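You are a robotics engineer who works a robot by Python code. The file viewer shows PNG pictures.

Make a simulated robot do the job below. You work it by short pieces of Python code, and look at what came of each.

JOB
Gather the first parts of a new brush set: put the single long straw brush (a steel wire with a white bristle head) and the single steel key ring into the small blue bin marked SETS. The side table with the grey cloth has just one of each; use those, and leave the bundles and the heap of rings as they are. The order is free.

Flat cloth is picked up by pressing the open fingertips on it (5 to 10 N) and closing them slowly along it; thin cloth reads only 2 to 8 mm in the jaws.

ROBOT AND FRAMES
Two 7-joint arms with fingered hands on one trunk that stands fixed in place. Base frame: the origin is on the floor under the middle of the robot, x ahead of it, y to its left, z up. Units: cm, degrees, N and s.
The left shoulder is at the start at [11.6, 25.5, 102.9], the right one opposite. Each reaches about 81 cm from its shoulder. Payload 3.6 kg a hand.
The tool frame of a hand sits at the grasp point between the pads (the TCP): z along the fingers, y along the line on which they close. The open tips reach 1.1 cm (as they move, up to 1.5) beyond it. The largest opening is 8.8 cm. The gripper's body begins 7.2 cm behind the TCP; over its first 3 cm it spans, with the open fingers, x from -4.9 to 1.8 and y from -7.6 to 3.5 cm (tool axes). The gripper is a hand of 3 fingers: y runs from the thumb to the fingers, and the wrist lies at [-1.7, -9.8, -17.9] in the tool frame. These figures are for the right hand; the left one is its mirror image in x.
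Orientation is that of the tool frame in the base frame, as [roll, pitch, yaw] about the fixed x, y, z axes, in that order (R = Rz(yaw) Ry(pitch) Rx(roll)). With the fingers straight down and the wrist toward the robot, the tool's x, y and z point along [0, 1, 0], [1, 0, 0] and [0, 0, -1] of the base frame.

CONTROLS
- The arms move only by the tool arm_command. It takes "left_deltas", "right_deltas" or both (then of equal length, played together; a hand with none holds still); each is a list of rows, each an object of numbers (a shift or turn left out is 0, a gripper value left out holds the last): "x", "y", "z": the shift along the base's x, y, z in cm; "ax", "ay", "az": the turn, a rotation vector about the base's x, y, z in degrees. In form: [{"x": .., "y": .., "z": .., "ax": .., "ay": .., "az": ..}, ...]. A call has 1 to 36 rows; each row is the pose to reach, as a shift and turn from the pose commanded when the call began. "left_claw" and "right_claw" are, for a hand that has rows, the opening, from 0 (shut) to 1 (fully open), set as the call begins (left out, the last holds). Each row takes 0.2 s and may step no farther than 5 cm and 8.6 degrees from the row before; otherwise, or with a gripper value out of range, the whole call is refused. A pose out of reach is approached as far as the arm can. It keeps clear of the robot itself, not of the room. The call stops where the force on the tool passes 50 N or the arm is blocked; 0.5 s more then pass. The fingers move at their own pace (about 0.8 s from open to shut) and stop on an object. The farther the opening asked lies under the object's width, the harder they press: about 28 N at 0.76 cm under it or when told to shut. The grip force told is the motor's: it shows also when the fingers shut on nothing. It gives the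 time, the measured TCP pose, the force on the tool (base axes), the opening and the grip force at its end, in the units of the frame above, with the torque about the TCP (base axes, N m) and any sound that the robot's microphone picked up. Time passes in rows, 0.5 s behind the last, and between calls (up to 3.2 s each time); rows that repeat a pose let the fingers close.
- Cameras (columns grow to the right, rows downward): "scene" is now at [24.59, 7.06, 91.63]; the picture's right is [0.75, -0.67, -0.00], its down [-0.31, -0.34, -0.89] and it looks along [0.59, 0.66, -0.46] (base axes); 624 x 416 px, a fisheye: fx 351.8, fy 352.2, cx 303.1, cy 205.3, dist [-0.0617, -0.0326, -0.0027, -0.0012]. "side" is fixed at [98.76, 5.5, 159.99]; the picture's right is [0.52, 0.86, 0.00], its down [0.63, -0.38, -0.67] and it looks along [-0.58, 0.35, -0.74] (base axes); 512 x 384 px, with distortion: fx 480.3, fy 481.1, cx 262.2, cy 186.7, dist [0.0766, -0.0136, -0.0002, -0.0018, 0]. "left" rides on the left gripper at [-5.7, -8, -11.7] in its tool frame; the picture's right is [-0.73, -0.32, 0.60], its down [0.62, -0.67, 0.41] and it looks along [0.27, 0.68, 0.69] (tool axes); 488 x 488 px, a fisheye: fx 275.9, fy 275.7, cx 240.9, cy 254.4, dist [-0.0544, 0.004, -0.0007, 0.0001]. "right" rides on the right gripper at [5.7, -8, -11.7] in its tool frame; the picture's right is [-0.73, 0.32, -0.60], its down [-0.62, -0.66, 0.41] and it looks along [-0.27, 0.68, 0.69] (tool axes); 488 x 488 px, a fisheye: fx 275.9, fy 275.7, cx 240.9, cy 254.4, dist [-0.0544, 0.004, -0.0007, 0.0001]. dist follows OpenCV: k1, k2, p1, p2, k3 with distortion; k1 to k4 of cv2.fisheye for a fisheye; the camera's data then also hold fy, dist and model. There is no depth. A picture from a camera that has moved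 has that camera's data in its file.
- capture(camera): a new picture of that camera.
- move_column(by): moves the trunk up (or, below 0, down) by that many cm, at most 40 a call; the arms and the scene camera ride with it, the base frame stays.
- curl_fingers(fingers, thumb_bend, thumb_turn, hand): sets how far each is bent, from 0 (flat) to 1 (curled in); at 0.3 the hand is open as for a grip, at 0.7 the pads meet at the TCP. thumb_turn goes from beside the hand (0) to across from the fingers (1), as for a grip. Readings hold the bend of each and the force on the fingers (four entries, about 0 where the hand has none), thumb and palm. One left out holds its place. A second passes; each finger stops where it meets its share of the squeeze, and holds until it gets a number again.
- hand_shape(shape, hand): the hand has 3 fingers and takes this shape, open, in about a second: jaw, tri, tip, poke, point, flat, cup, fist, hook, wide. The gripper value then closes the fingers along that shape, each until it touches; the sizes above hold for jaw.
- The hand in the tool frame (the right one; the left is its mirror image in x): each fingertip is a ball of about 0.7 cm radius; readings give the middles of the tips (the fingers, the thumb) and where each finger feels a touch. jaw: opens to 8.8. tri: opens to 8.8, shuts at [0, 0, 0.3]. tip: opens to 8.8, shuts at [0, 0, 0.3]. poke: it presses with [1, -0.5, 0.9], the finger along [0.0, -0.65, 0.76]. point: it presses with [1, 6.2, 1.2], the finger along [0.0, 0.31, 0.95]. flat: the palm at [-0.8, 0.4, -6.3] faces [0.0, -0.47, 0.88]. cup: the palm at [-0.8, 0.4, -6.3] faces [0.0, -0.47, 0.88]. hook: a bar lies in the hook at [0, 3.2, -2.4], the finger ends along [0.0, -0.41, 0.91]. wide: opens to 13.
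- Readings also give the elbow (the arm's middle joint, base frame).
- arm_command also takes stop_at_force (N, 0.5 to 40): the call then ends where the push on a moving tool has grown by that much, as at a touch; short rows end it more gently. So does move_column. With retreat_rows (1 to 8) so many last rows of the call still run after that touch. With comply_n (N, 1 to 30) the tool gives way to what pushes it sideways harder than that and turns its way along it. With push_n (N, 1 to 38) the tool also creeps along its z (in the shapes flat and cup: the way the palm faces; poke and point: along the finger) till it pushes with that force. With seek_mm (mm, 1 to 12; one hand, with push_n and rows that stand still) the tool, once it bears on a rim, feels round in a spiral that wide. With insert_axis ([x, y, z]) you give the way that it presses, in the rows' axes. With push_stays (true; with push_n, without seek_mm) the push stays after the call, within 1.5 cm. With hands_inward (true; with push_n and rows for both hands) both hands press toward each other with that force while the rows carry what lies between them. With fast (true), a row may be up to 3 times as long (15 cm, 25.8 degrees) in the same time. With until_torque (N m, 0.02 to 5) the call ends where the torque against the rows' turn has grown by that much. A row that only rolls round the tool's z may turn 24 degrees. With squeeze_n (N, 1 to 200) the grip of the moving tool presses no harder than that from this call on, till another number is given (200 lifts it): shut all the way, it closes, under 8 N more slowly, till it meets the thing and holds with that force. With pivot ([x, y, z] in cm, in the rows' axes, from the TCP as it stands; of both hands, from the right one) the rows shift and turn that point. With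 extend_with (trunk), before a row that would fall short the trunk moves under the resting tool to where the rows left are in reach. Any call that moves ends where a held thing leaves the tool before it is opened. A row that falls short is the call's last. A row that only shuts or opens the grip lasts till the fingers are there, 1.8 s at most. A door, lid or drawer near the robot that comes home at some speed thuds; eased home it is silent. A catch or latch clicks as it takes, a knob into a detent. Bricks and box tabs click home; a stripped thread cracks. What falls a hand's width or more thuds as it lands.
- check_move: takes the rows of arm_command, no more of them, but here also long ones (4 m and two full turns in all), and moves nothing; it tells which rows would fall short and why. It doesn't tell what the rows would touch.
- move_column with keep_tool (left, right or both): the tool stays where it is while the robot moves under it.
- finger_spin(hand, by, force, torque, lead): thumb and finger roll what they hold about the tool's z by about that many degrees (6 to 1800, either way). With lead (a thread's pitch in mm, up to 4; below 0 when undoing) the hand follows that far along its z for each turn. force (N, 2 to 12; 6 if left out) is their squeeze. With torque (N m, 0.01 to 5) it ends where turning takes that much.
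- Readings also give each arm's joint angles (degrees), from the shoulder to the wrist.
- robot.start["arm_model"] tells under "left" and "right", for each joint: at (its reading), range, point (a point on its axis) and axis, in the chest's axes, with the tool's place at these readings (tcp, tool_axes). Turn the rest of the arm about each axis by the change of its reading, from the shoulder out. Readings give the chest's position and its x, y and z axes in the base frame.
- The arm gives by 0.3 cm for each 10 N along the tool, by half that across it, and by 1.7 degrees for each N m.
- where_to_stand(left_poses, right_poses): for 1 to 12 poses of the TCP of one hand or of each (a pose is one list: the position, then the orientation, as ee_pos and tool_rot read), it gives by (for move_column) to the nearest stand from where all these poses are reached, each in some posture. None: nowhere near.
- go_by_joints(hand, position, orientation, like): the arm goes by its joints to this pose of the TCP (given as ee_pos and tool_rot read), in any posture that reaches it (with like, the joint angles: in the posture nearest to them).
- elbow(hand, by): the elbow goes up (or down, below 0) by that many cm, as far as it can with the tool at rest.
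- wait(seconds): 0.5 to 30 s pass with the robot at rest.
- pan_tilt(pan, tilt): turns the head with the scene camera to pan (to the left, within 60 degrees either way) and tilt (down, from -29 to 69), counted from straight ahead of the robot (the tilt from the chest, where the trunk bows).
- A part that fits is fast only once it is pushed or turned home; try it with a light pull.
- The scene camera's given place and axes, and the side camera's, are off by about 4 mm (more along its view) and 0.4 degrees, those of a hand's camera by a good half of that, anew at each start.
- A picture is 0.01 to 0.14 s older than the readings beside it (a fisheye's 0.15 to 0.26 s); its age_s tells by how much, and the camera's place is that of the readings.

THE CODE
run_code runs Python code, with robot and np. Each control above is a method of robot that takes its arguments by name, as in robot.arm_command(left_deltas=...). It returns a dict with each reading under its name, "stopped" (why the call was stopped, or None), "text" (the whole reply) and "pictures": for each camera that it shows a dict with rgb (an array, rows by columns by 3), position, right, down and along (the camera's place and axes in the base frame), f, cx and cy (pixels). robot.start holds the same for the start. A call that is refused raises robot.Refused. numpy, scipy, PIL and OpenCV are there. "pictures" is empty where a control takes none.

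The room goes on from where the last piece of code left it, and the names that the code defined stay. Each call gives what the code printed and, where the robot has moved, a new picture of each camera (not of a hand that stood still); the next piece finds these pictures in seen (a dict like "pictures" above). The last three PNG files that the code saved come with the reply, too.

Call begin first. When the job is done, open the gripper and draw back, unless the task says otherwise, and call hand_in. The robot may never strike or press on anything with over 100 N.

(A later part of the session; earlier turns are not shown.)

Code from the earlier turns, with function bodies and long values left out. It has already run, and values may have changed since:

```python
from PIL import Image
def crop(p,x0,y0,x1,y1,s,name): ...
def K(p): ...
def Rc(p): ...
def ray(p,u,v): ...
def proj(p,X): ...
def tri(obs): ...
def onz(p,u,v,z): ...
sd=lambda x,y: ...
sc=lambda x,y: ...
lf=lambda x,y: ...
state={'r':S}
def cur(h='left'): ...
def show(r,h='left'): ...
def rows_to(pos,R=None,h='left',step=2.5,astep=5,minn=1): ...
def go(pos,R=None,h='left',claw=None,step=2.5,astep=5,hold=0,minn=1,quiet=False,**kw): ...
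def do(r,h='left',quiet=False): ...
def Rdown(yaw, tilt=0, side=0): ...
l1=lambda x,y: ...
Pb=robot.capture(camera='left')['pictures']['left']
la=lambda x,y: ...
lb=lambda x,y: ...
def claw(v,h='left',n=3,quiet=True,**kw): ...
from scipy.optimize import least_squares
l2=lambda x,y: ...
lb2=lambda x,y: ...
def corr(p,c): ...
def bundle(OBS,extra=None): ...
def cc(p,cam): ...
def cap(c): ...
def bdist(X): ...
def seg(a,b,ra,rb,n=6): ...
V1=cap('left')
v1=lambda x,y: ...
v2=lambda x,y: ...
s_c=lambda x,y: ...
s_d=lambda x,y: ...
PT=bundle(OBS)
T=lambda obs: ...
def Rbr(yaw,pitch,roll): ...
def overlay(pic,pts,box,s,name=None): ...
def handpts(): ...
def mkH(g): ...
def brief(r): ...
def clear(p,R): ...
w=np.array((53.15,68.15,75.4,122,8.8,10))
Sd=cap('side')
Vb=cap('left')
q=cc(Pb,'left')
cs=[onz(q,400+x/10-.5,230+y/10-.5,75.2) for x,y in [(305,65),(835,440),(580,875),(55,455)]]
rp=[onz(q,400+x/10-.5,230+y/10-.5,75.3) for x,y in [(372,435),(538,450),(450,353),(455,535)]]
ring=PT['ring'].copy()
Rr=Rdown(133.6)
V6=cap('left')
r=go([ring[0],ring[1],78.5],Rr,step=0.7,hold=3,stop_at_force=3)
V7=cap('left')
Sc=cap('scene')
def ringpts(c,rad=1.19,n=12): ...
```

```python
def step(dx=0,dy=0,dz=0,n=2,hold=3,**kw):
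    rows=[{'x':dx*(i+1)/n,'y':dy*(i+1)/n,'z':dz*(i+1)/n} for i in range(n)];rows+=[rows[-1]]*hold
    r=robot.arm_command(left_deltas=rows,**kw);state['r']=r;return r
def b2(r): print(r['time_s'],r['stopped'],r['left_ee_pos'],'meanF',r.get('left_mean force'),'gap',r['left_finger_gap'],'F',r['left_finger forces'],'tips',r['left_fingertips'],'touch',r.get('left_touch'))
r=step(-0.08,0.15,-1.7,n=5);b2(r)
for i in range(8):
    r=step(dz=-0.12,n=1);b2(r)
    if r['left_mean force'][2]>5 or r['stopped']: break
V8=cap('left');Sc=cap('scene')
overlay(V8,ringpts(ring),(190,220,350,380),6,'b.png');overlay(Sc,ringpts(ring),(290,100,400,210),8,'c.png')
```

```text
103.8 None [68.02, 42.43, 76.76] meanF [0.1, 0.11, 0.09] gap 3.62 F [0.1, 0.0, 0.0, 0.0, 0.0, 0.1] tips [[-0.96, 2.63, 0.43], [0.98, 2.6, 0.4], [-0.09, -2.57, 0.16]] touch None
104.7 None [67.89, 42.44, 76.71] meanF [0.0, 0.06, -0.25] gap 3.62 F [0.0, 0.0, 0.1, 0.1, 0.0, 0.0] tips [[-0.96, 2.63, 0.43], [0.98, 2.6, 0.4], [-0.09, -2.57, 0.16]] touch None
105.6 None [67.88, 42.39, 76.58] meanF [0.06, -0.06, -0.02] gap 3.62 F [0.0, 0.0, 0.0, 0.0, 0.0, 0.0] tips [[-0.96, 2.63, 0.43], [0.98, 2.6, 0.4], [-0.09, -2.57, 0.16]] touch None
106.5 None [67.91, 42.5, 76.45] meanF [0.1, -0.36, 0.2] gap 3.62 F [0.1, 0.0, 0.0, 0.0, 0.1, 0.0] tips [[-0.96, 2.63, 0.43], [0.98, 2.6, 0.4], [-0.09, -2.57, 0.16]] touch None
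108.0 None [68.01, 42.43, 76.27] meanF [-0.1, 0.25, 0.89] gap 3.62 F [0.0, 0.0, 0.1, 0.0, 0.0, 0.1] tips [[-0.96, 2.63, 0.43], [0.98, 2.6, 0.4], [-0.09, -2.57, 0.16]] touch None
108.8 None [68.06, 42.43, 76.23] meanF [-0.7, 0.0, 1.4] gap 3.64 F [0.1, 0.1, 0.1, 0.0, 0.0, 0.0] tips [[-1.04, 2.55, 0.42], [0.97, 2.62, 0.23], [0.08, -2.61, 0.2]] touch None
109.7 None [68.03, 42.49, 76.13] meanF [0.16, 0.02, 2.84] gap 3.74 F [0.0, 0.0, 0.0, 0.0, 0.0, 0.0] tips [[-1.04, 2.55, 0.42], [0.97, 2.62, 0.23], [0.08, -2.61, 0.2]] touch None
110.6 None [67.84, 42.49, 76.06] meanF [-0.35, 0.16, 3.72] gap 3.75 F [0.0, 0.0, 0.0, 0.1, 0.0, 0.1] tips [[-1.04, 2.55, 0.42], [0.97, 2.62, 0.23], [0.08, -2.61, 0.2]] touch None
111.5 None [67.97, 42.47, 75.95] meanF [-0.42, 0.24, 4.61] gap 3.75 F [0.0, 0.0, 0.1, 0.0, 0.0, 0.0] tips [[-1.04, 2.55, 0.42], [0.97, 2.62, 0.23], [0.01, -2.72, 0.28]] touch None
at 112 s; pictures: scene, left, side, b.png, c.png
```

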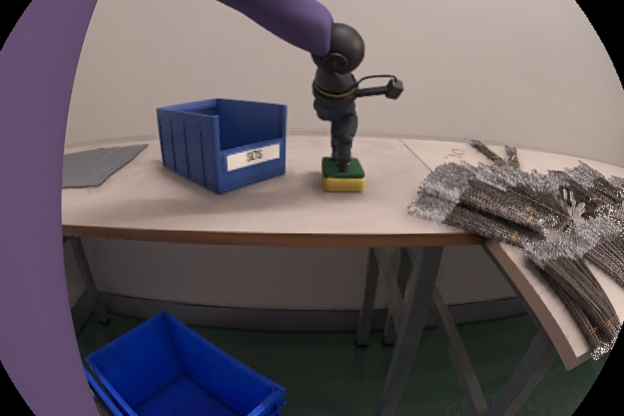

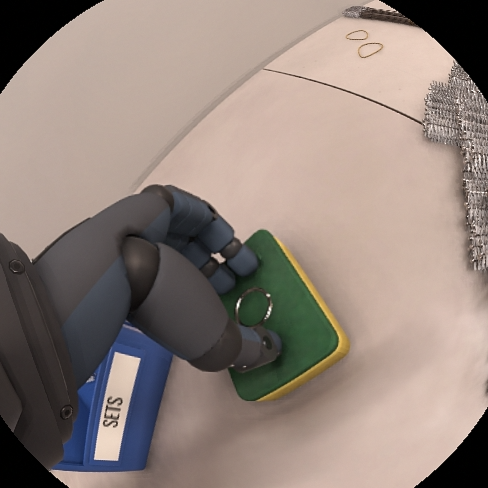

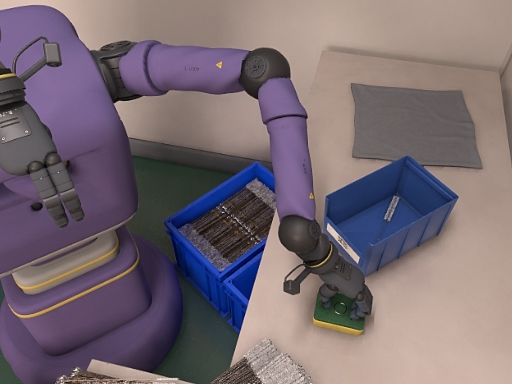

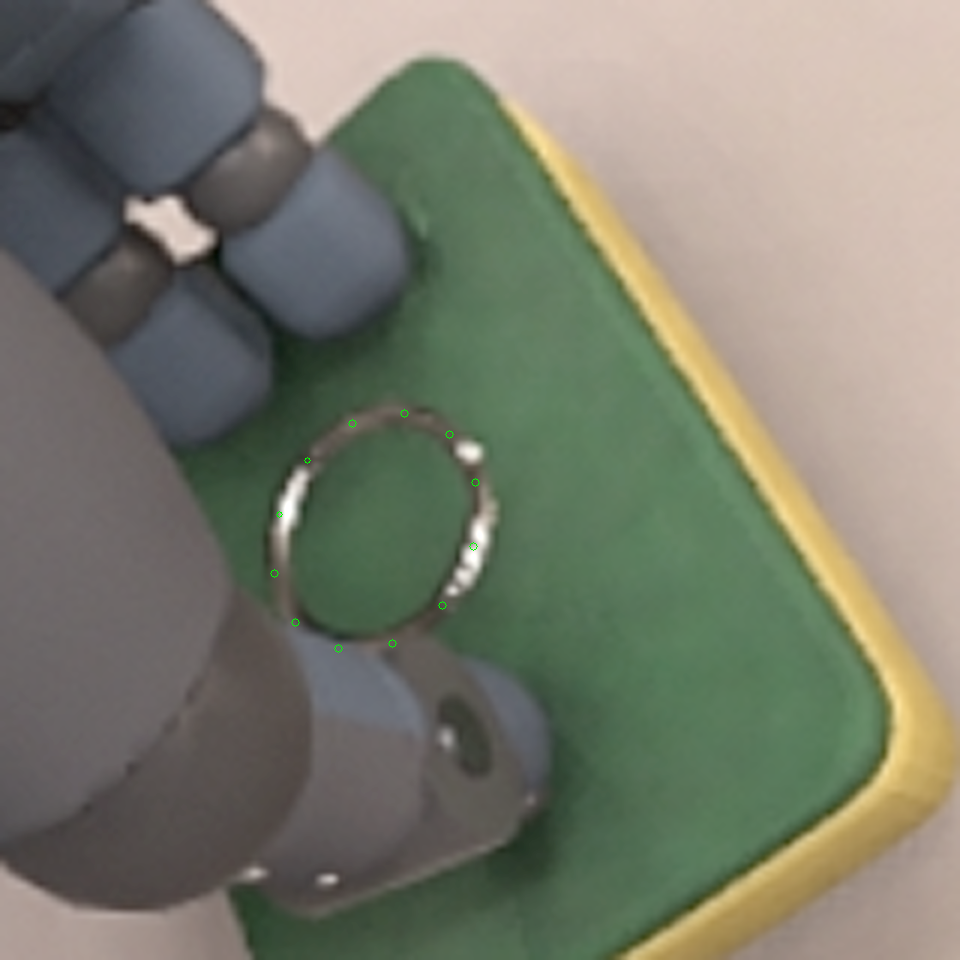

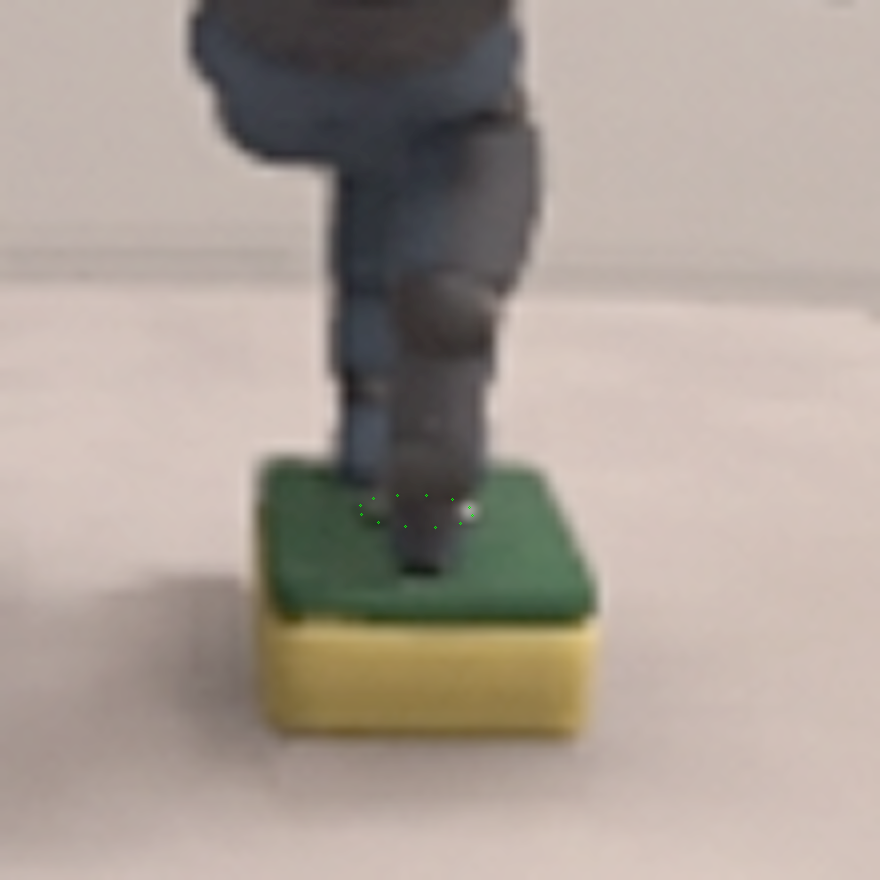

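```python
r=step(-0.12,-0.12,0.55,n=2);b2(r)
r=claw(0.34,n=4,squeeze_n=10);b2(r)
r=step(dz=-0.55,n=3);b2(r)
for i in range(5):
    r=step(dz=-0.12,n=1);b2(r)
    if r['left_mean force'][2]>7.5 or r['stopped']: break
V9=cap('left');Sc=cap('scene');p,R=cur();print(R.inv().apply(ring-p))
overlay(V9,ringpts(ring),(190,220,350,380),6,'b.png');overlay(Sc,ringpts(ring),(290,100,400,210),8,'c.png')
```

```text
112.7 None [67.87, 42.53, 76.32] meanF [0.42, -0.35, 1.0] gap 3.71 F [0.1, 0.0, 0.0, 0.0, 0.0, 0.0] tips [[-1.04, 2.55, 0.42], [0.97, 2.62, 0.23], [0.01, -2.72, 0.28]] touch None
113.9 stopped in row 3 (left hand): the held thing left the tool; the commanded pose is now the measured one [67.86, 42.52, 76.32] meanF [0.24, 0.07, 0.37] gap 3.01 F [0.0, 0.1, 0.0, 0.1, 0.5, 0.0] tips [[-0.98, 2.25, 0.34], [0.96, 2.23, 0.31], [0.04, -2.37, 0.23]] touch [None, None, [-0.01, -2.23, 0.98]]
115.7 None [67.94, 42.47, 76.0] meanF [-0.91, -0.6, 4.49] gap 2.89 F [0.0, 0.0, 0.0, 0.0, 0.8, 0.1] tips [[-1.03, 2.12, 0.35], [0.98, 2.19, 0.42], [0.02, -2.27, 0.13]] touch [None, None, [0.0, -1.94, 0.99]]
116.6 None [68.02, 42.31, 76.01] meanF [-1.55, -0.52, 5.03] gap 3.12 F [0.0, 0.1, 0.0, 0.0, 0.8, 0.0] tips [[-1.0, 2.16, 0.35], [0.95, 2.19, 0.36], [0.02, -2.27, 0.13]] touch [None, None, [-0.01, -1.95, 0.89]]
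118.0 None [67.99, 42.28, 75.97] meanF [-1.37, -0.04, 6.03] gap 2.73 F [0.0, 0.0, 0.0, 0.1, 1.0, 0.1] tips [[-0.97, 2.2, 0.42], [1.04, 2.22, 0.43], [-0.06, -2.28, 0.29]] touch [None, None, [-0.15, -1.86, 0.84]]
119.0 None [67.79, 42.43, 75.73] meanF [-1.45, -0.31, 6.54] gap 3.06 F [0.1, 0.0, 0.0, 0.0, 1.0, 0.1] tips [[-0.99, 2.27, 0.31], [0.97, 2.18, 0.35], [-0.03, -2.32, 0.17]] touch [None, None, [-0.06, -1.88, 0.81]]
120.0 None [67.92, 42.5, 75.74] meanF [-1.49, -0.5, 7.45] gap 2.89 F [0.0, 0.0, 0.0, 0.0, 1.1, 0.0] tips [[-0.99, 2.27, 0.31], [0.97, 2.18, 0.35], [-0.01, -2.38, 0.23]] touch [None, None, [0.04, -2.03, 0.87]]
121.3 None [67.98, 42.39, 75.54] meanF [-1.48, -0.81, 7.96] gap 3.09 F [0.0, 0.0, 0.0, 0.1, 1.0, 0.0] tips [[-0.99, 2.27, 0.31], [0.97, 2.18, 0.35], [-0.06, -2.28, 0.15]] touch [None, None, [0.04, -1.9, 0.77]]
[ 0.08187843 -0.00731569  0.18840896]
at 122 s; pictures: scene, left, side, b.png, c.png
```

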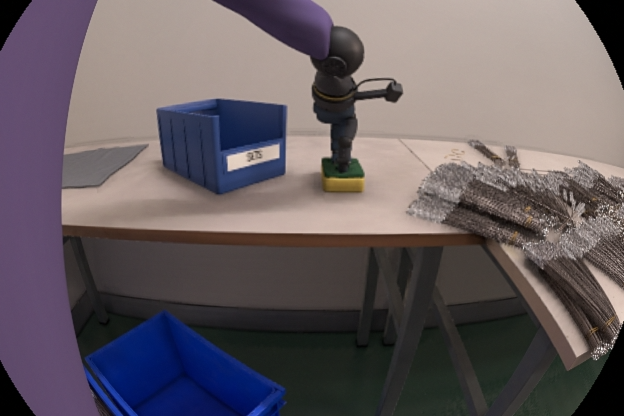

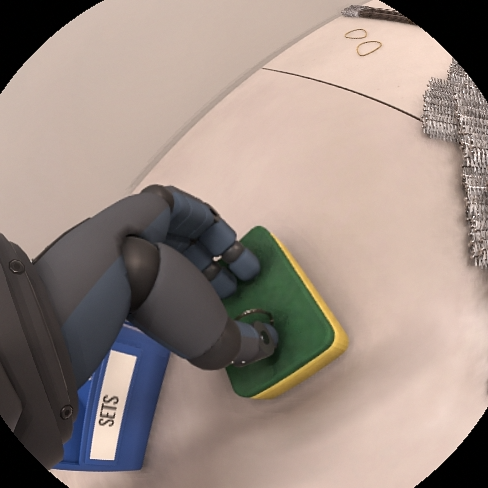

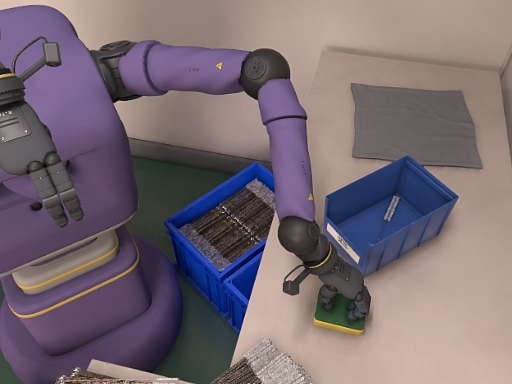

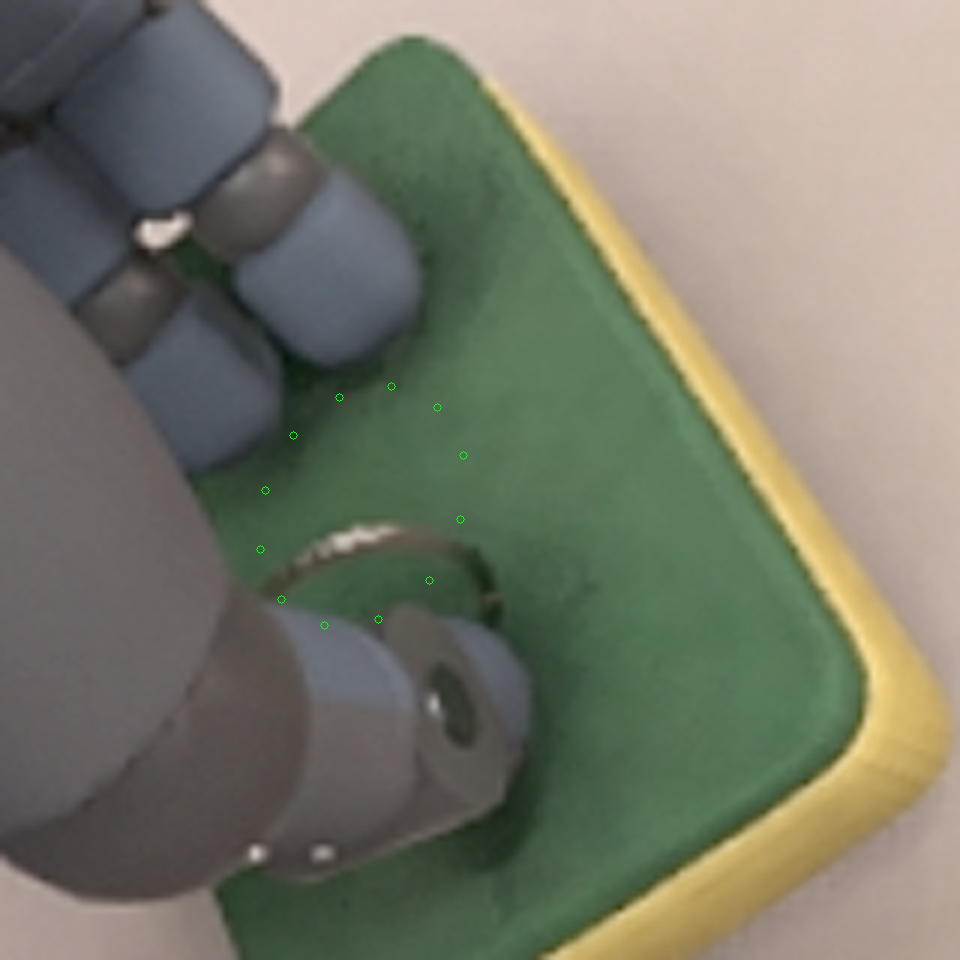

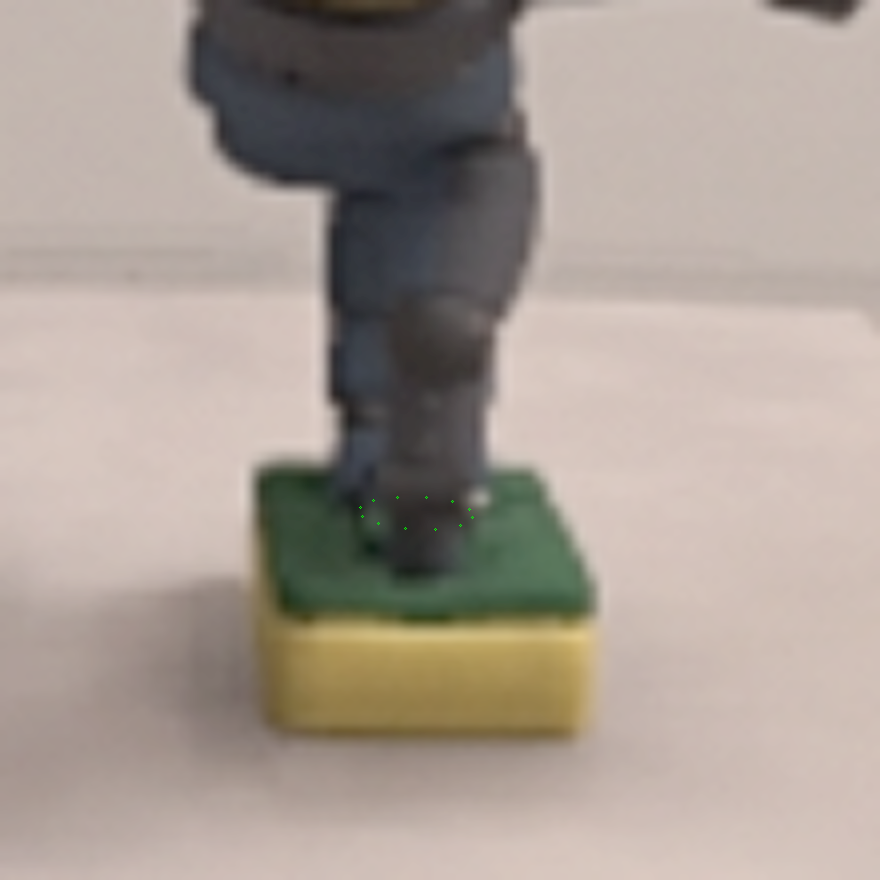

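```python
r=step(dz=0.6,n=8,hold=2);b2(r);Va=cap('left')
r=step(dz=0.6,n=8,hold=2);b2(r);Vb_=cap('left')
r=step(dz=2.0,n=8,hold=3);b2(r)
V10=cap('left');Sc=cap('scene');Sd=cap('side')
im=np.hstack([overlay(v,ringpts(ring),(200,240,320,380),4) for v in (Va,Vb_,V10)]);Image.fromarray(im).save('a.png')
overlay(Sc,ringpts(ring),(290,100,400,210),8,'c.png');overlay(Sd,ringpts(ring),(300,270,380,345),10,'b.png')
```

```text
124.5 None [67.78, 42.48, 75.84] meanF [-0.63, 0.15, 4.71] gap 3.13 F [0.1, 0.1, 0.0, 0.0, 0.5, 0.0] tips [[-1.05, 2.29, 0.26], [1.0, 2.34, 0.34], [-0.06, -2.28, 0.15]] touch [None, None, [0.05, -1.93, 0.74]]
126.8 None [67.85, 42.4, 76.33] meanF [0.4, -0.25, 0.47] gap 3.13 F [0.0, 0.0, 0.0, 0.0, 0.1, 0.0] tips [[-0.95, 2.13, 0.25], [1.05, 2.22, 0.27], [-0.06, -2.28, 0.15]] touch None
129.1 None [67.79, 42.37, 78.41] meanF [0.35, -0.14, -0.09] gap 3.14 F [0.0, 0.1, 0.0, 0.0, 0.0, 0.1] tips [[-1.01, 2.3, 0.26], [0.86, 2.28, 0.33], [0.02, -2.17, 0.25]] touch None
at 129 s; pictures: scene, left, side, a.png, c.png, b.png
```

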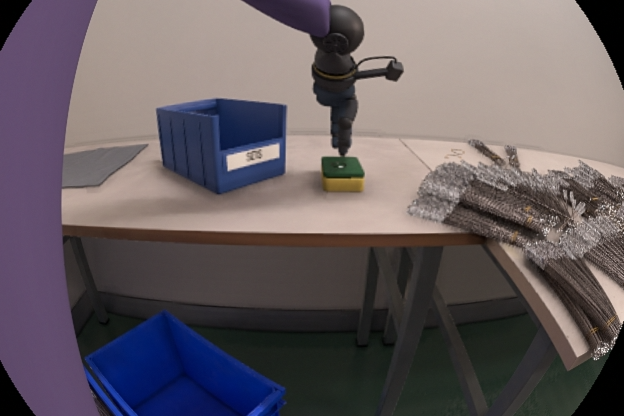

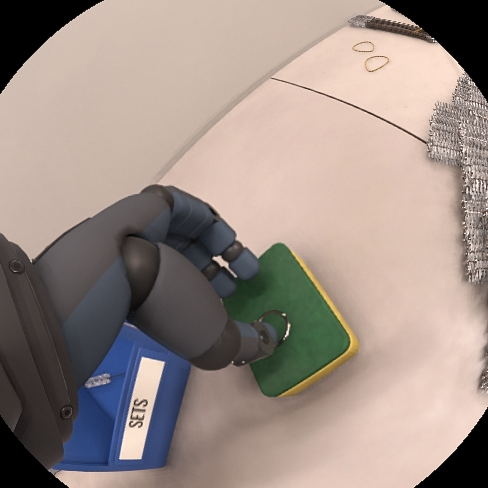

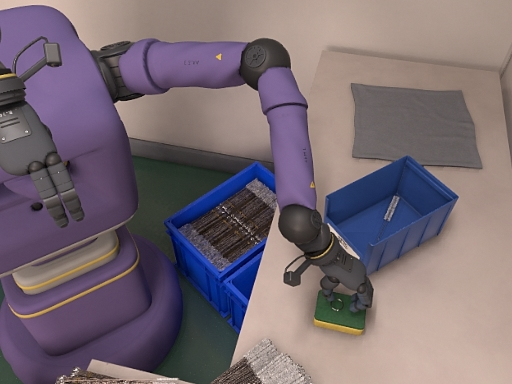

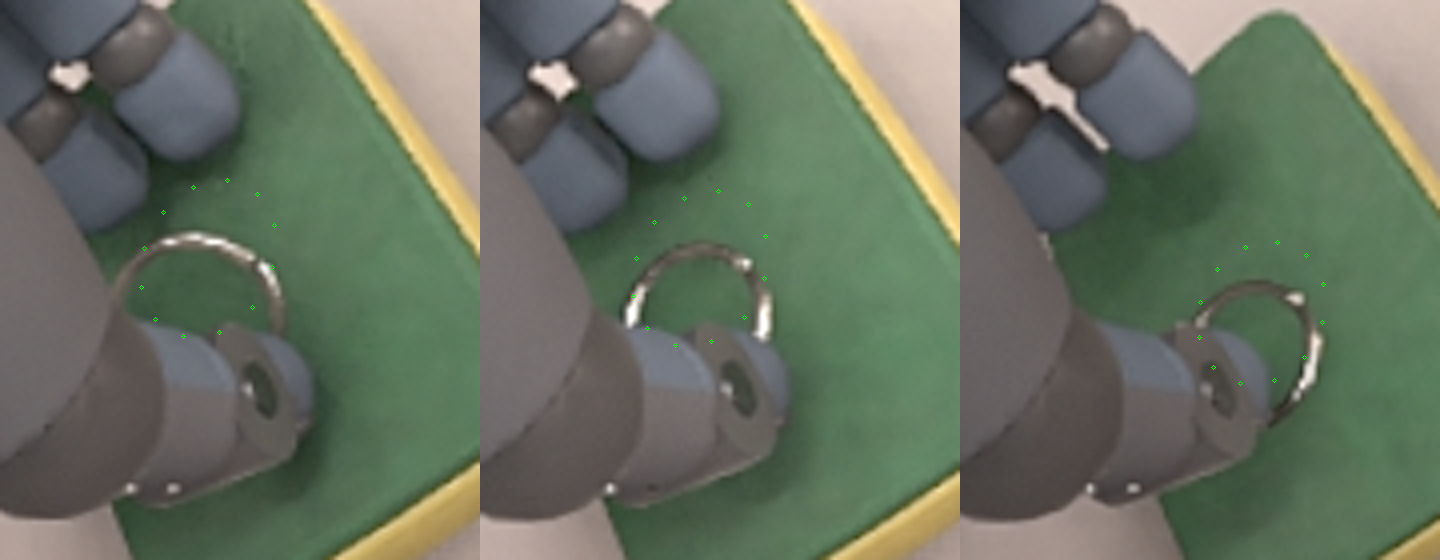

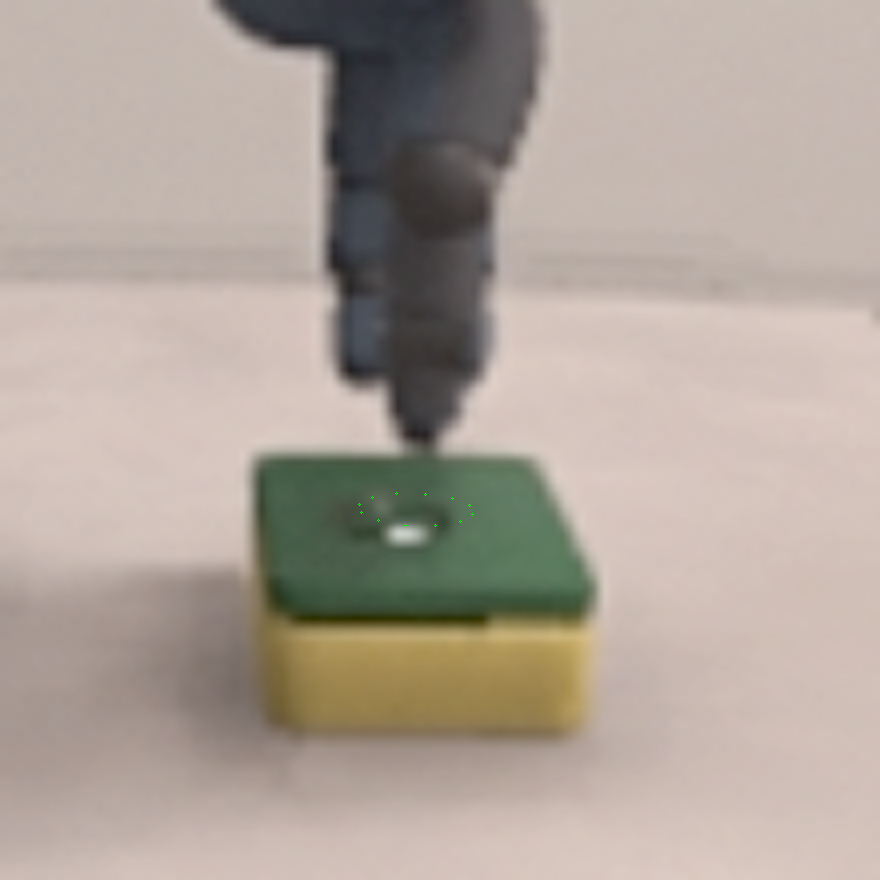

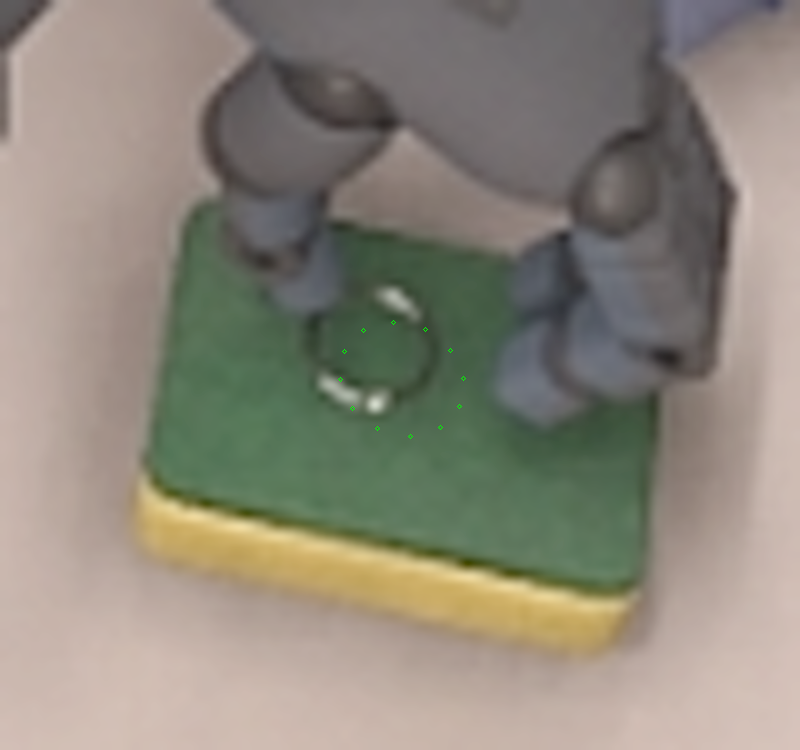

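```python
def fitring(pic,uvs,z,c0):
    q=cc(pic,pic['cam']);P=np.array([onz(q,u,v,z) for u,v in uvs])
    s=least_squares(lambda c:np.linalg.norm(P[:,:2]-c,axis=1)-1.2,c0[:2]);return np.r_[s.x,z],s.fun.round(2)
uvs=[(200+(x-960)/4-.5,240+y/4-.5) for x,y in [(1203,318),(1228,295),(1260,286),(1295,298),(1317,345),(1305,388),(1277,420)]]
ring2,res=fitring(V10,uvs,75.35,ring);print(ring2,res)
print(onz(cc(Sd,'side'),300+372/10-.5,270+349/10-.5,75.35))
yt=Rr.apply([0,1,0]);tgt=ring2-0.08*yt
r=go([tgt[0],tgt[1],77.0],Rr,step=0.4,hold=3,quiet=True);b2(r)
p,R=cur();print(R.inv().apply(ring2-p),r['left_tool_rot'])
V11=cap('left');Sd=cap('side');Sc=cap('scene')
overlay(V11,ringpts(ring2),(190,220,350,380),6,'a.png');overlay(Sd,ringpts(ring2),(300,270,380,345),10,'b.png')
```

```text
[67.17151769 42.41236755 75.35      ] [ 0.01 -0.   -0.01  0.    0.02 -0.02 -0.  ]
[67.12 42.34 75.35]
130.6 None [67.14, 42.35, 76.89] meanF [0.26, 0.04, 0.23] gap 3.14 F [0.0, 0.0, 0.1, 0.0, 0.0, 0.1] tips [[-1.01, 2.3, 0.26], [0.86, 2.28, 0.33], [0.02, -2.17, 0.25]] touch None
[0.01828352 0.06306389 1.54018562] [179.9, -0.2, 133.4]
at 131 s; pictures: scene, left, side, a.png, b.png
```

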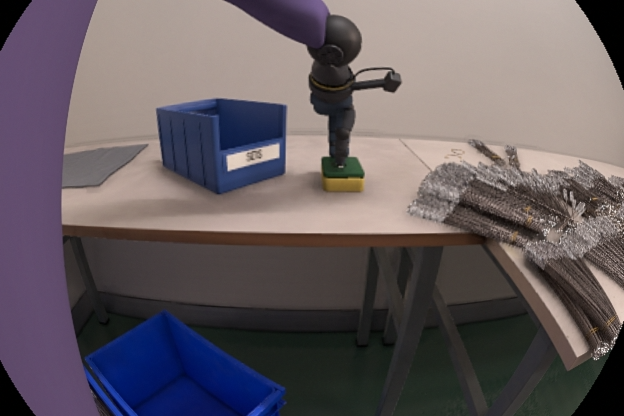

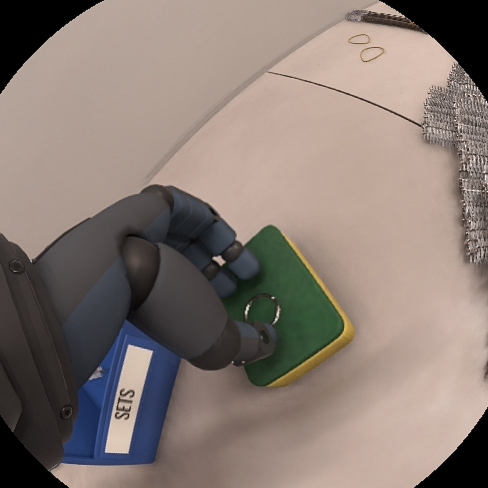

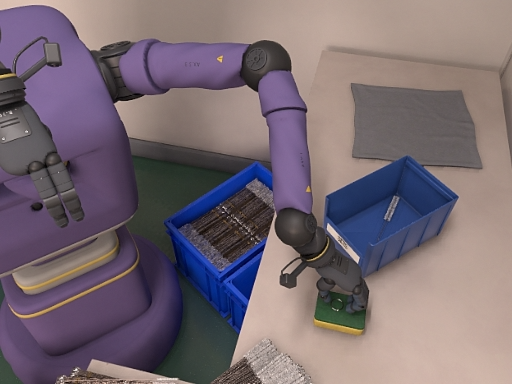

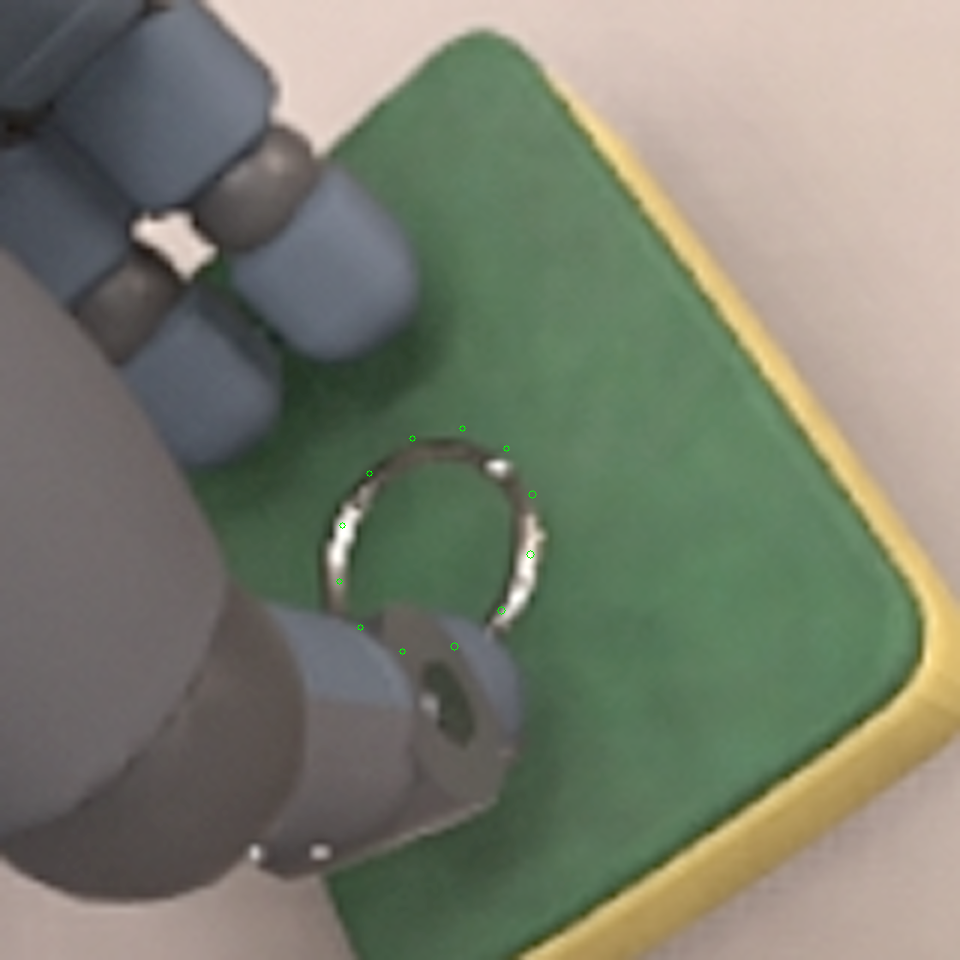

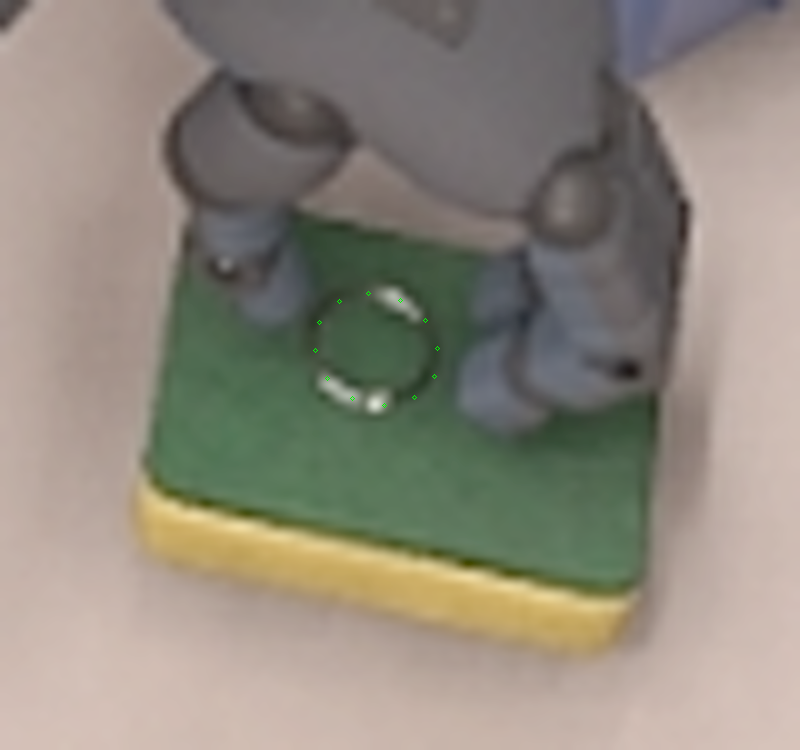

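```python
d=-0.22*yt
r=step(d[0],d[1],-0.3,n=2);b2(r)
r=step(dz=-0.6,n=5);b2(r)
Va=cap('left')
if r.get('left_touch') is None:
  for i in range(5):
    r=step(dz=-0.16,n=2);b2(r)
    if r['left_mean force'][2]>7.5 or r['stopped'] or r.get('left_touch'): break
V12=cap('left');Sd=cap('side');p,R=cur();print(R.inv().apply(ring2-p))
im=np.hstack([overlay(v,ringpts(ring2),(200,240,320,380),6) for v in (Va,V12)]);Image.fromarray(im).save('a.png')
overlay(Sd,ringpts(ring2),(300,270,380,345),10,'b.png')
```

```text
131.7 None [66.94, 42.39, 76.61] meanF [0.45, 0.37, -0.19] gap 3.14 F [0.0, 0.0, 0.1, 0.1, 0.1, 0.1] tips [[-1.01, 2.3, 0.26], [0.86, 2.28, 0.33], [0.02, -2.17, 0.25]] touch None
133.8 None [66.99, 42.31, 76.16] meanF [-0.33, 0.6, 2.42] gap 2.82 F [0.0, 0.0, 0.0, 0.0, 0.0, 0.0] tips [[-0.95, 2.2, 0.4], [1.0, 2.14, 0.4], [-0.02, -2.31, 0.33]] touch None
135.2 None [67.07, 42.28, 76.08] meanF [-0.26, 0.89, 2.88] gap 3.22 F [0.0, 0.1, 0.0, 0.0, 0.0, 0.1] tips [[-1.02, 2.3, 0.28], [1.02, 2.25, 0.34], [-0.04, -2.24, 0.16]] touch None
136.5 None [66.99, 42.42, 75.95] meanF [-0.35, 0.36, 4.35] gap 2.98 F [0.0, 0.1, 0.0, 0.0, 0.0, 0.1] tips [[-1.04, 2.23, 0.34], [1.01, 2.22, 0.46], [-0.04, -2.24, 0.16]] touch None
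137.6 None [67.0, 42.39, 75.7] meanF [-0.55, 0.33, 5.48] gap 2.75 F [0.0, 0.0, 0.0, 0.0, 0.0, 0.0] tips [[-0.98, 2.23, 0.33], [0.96, 2.3, 0.26], [0.01, -2.34, 0.29]] touch None
138.7 None [67.08, 42.33, 75.61] meanF [-0.67, 0.5, 6.35] gap 3.13 F [0.0, 0.1, 0.0, 0.0, 0.0, 0.0] tips [[-0.98, 2.23, 0.33], [0.96, 2.3, 0.26], [0.0, -2.27, 0.14]] touch None
139.9 None [67.05, 42.31, 75.57] meanF [-0.68, 0.75, 6.8] gap 2.9 F [0.0, 0.1, 0.0, 0.0, 0.0, 0.0] tips [[-0.98, 2.23, 0.33], [0.96, 2.3, 0.26], [-0.03, -2.31, 0.28]] touch None
[-0.00928529  0.15744018  0.22084392]
at 140 s; pictures: scene, left, side, a.png, b.png
```

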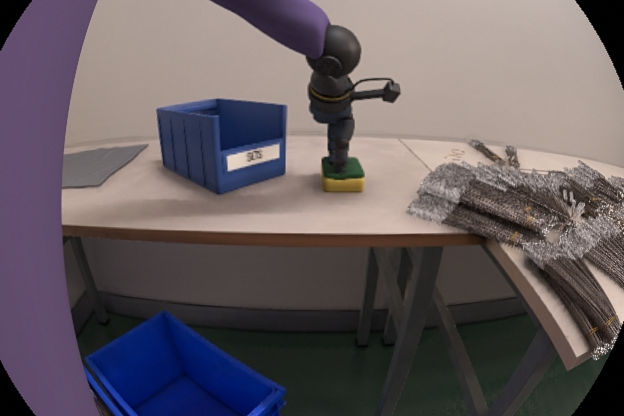

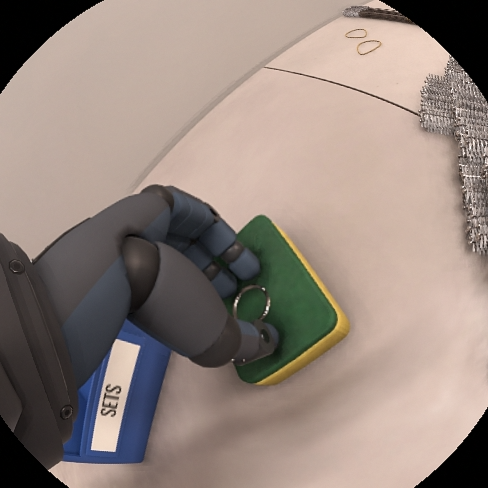

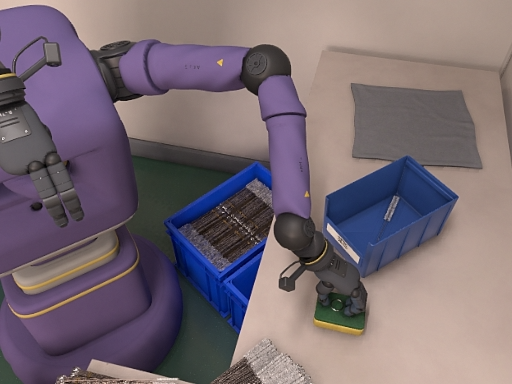

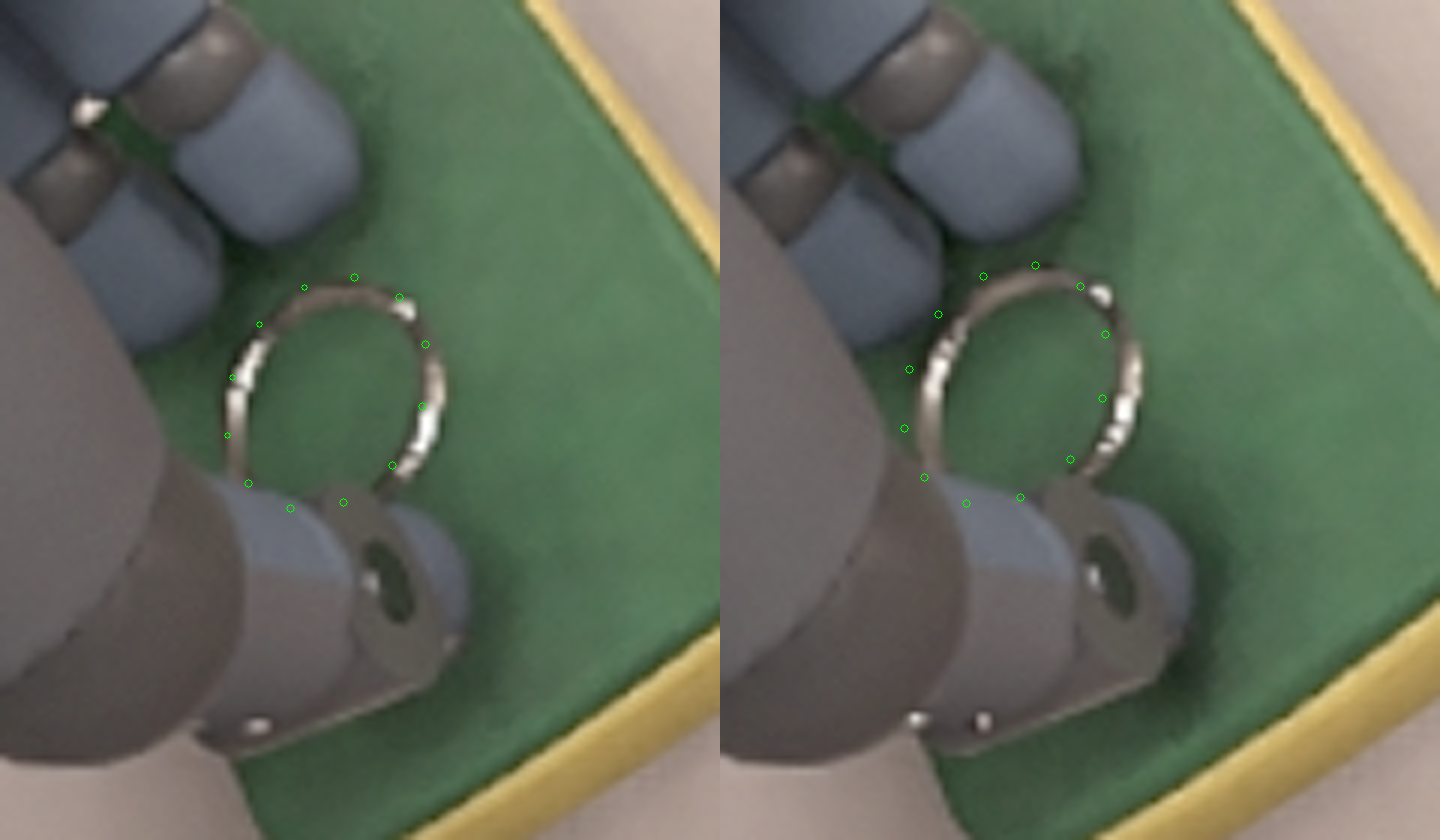

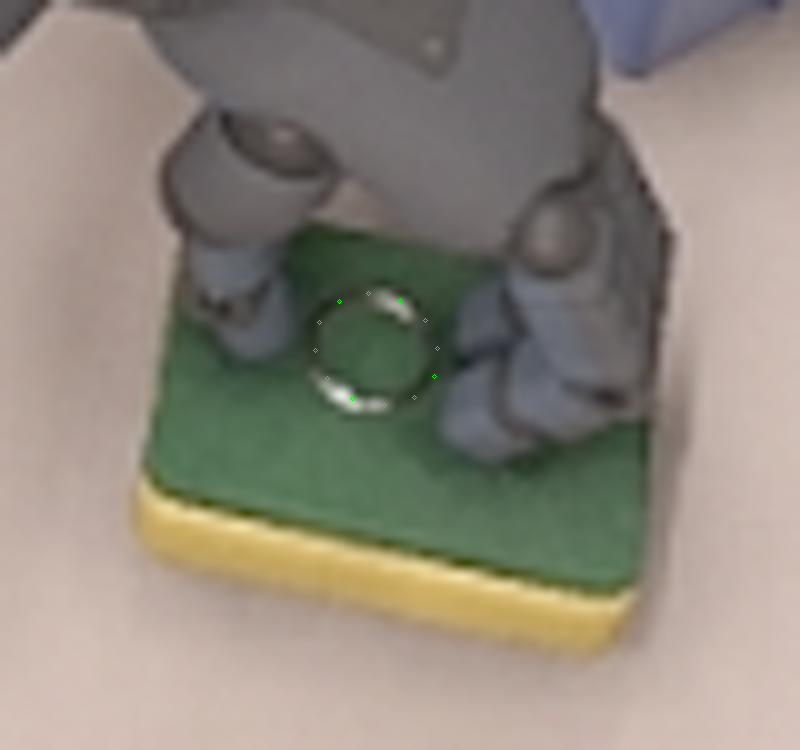

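```python
def toolpts(L):
    p,R=cur();L=np.array(L,float);return np.c_[R.apply(L[:,:3])+p,L[:,3]]
def ringtool(pic,uvs):
    q=cc(pic,'left');p,R=cur();out=[]
    for z in [0.1,0.3,0.5,0.7]:
        P=[]
        for u,v in uvs:
            o,d=ray(q,u,v);o=R.inv().apply(o-p);d=R.inv().apply(d);P.append(o+d*(z-o[2])/d[2])
        P=np.array(P);s=least_squares(lambda c:np.linalg.norm(P[:,:2]-c[:2],axis=1)-c[2],[0,0,1.2]);out.append((z,s.x.round(2)))
    return out
uvs=[(200+(x-720)/6-.5,240+y/6-.5) for x,y in [(930,450),(936,375),(975,305),(1040,277),(1100,295),(1131,370),(1120,425),(1092,470)]]
print(ringtool(V12,uvs))
tp=[list(t)+[.7] for t in state['r']['left_fingertips']]
ia=overlay(V12,toolpts(tp),(200,240,320,380),6)
for i in range(3):
    r=step(dz=-0.2,n=2);b2(r)
    if r['left_mean force'][2]>10.5 or r['stopped'] or r.get('left_touch'): break
V13=cap('left');Sd=cap('side')
rt=[[1.2*np.cos(a),.1+1.2*np.sin(a),.3,.04] for a in np.linspace(0,6.283,12,endpoint=False)]
Image.fromarray(np.hstack([ia,overlay(V13,toolpts(rt),(200,240,320,380),6)])).save('a.png')
overlay(Sd,ringpts(ring2),(300,270,380,345),10,'b.png')
```

```text
[(0.1, array([-0.25, -0.17,  1.15])), (0.3, array([-0.16, -0.03,  1.17])), (0.5, array([-0.07,  0.11,  1.19])), (0.7, array([0.02, 0.25, 1.21]))]
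141.0 None [67.06, 42.39, 75.46] meanF [-1.17, 0.36, 8.61] gap 2.97 F [0.1, 0.1, 0.1, 0.1, 0.0, 0.1] tips [[-0.98, 2.23, 0.33], [0.96, 2.3, 0.26], [-0.03, -2.31, 0.28]] touch None
142.1 None [66.96, 42.32, 75.29] meanF [-1.11, 1.09, 9.88] gap 3.0 F [0.0, 0.0, 0.0, 0.0, 0.0, 0.1] tips [[-0.98, 2.23, 0.33], [0.96, 2.3, 0.26], [-0.03, -2.31, 0.28]] touch None
143.5 None [66.98, 42.31, 75.25] meanF [-0.54, 0.91, 11.1] gap 3.01 F [0.0, 0.1, 0.0, 0.0, 0.1, 0.0] tips [[-0.98, 2.23, 0.33], [0.96, 2.3, 0.26], [-0.09, -2.26, 0.19]] touch None
at 144 s; pictures: scene, left, side, a.png, b.png
```

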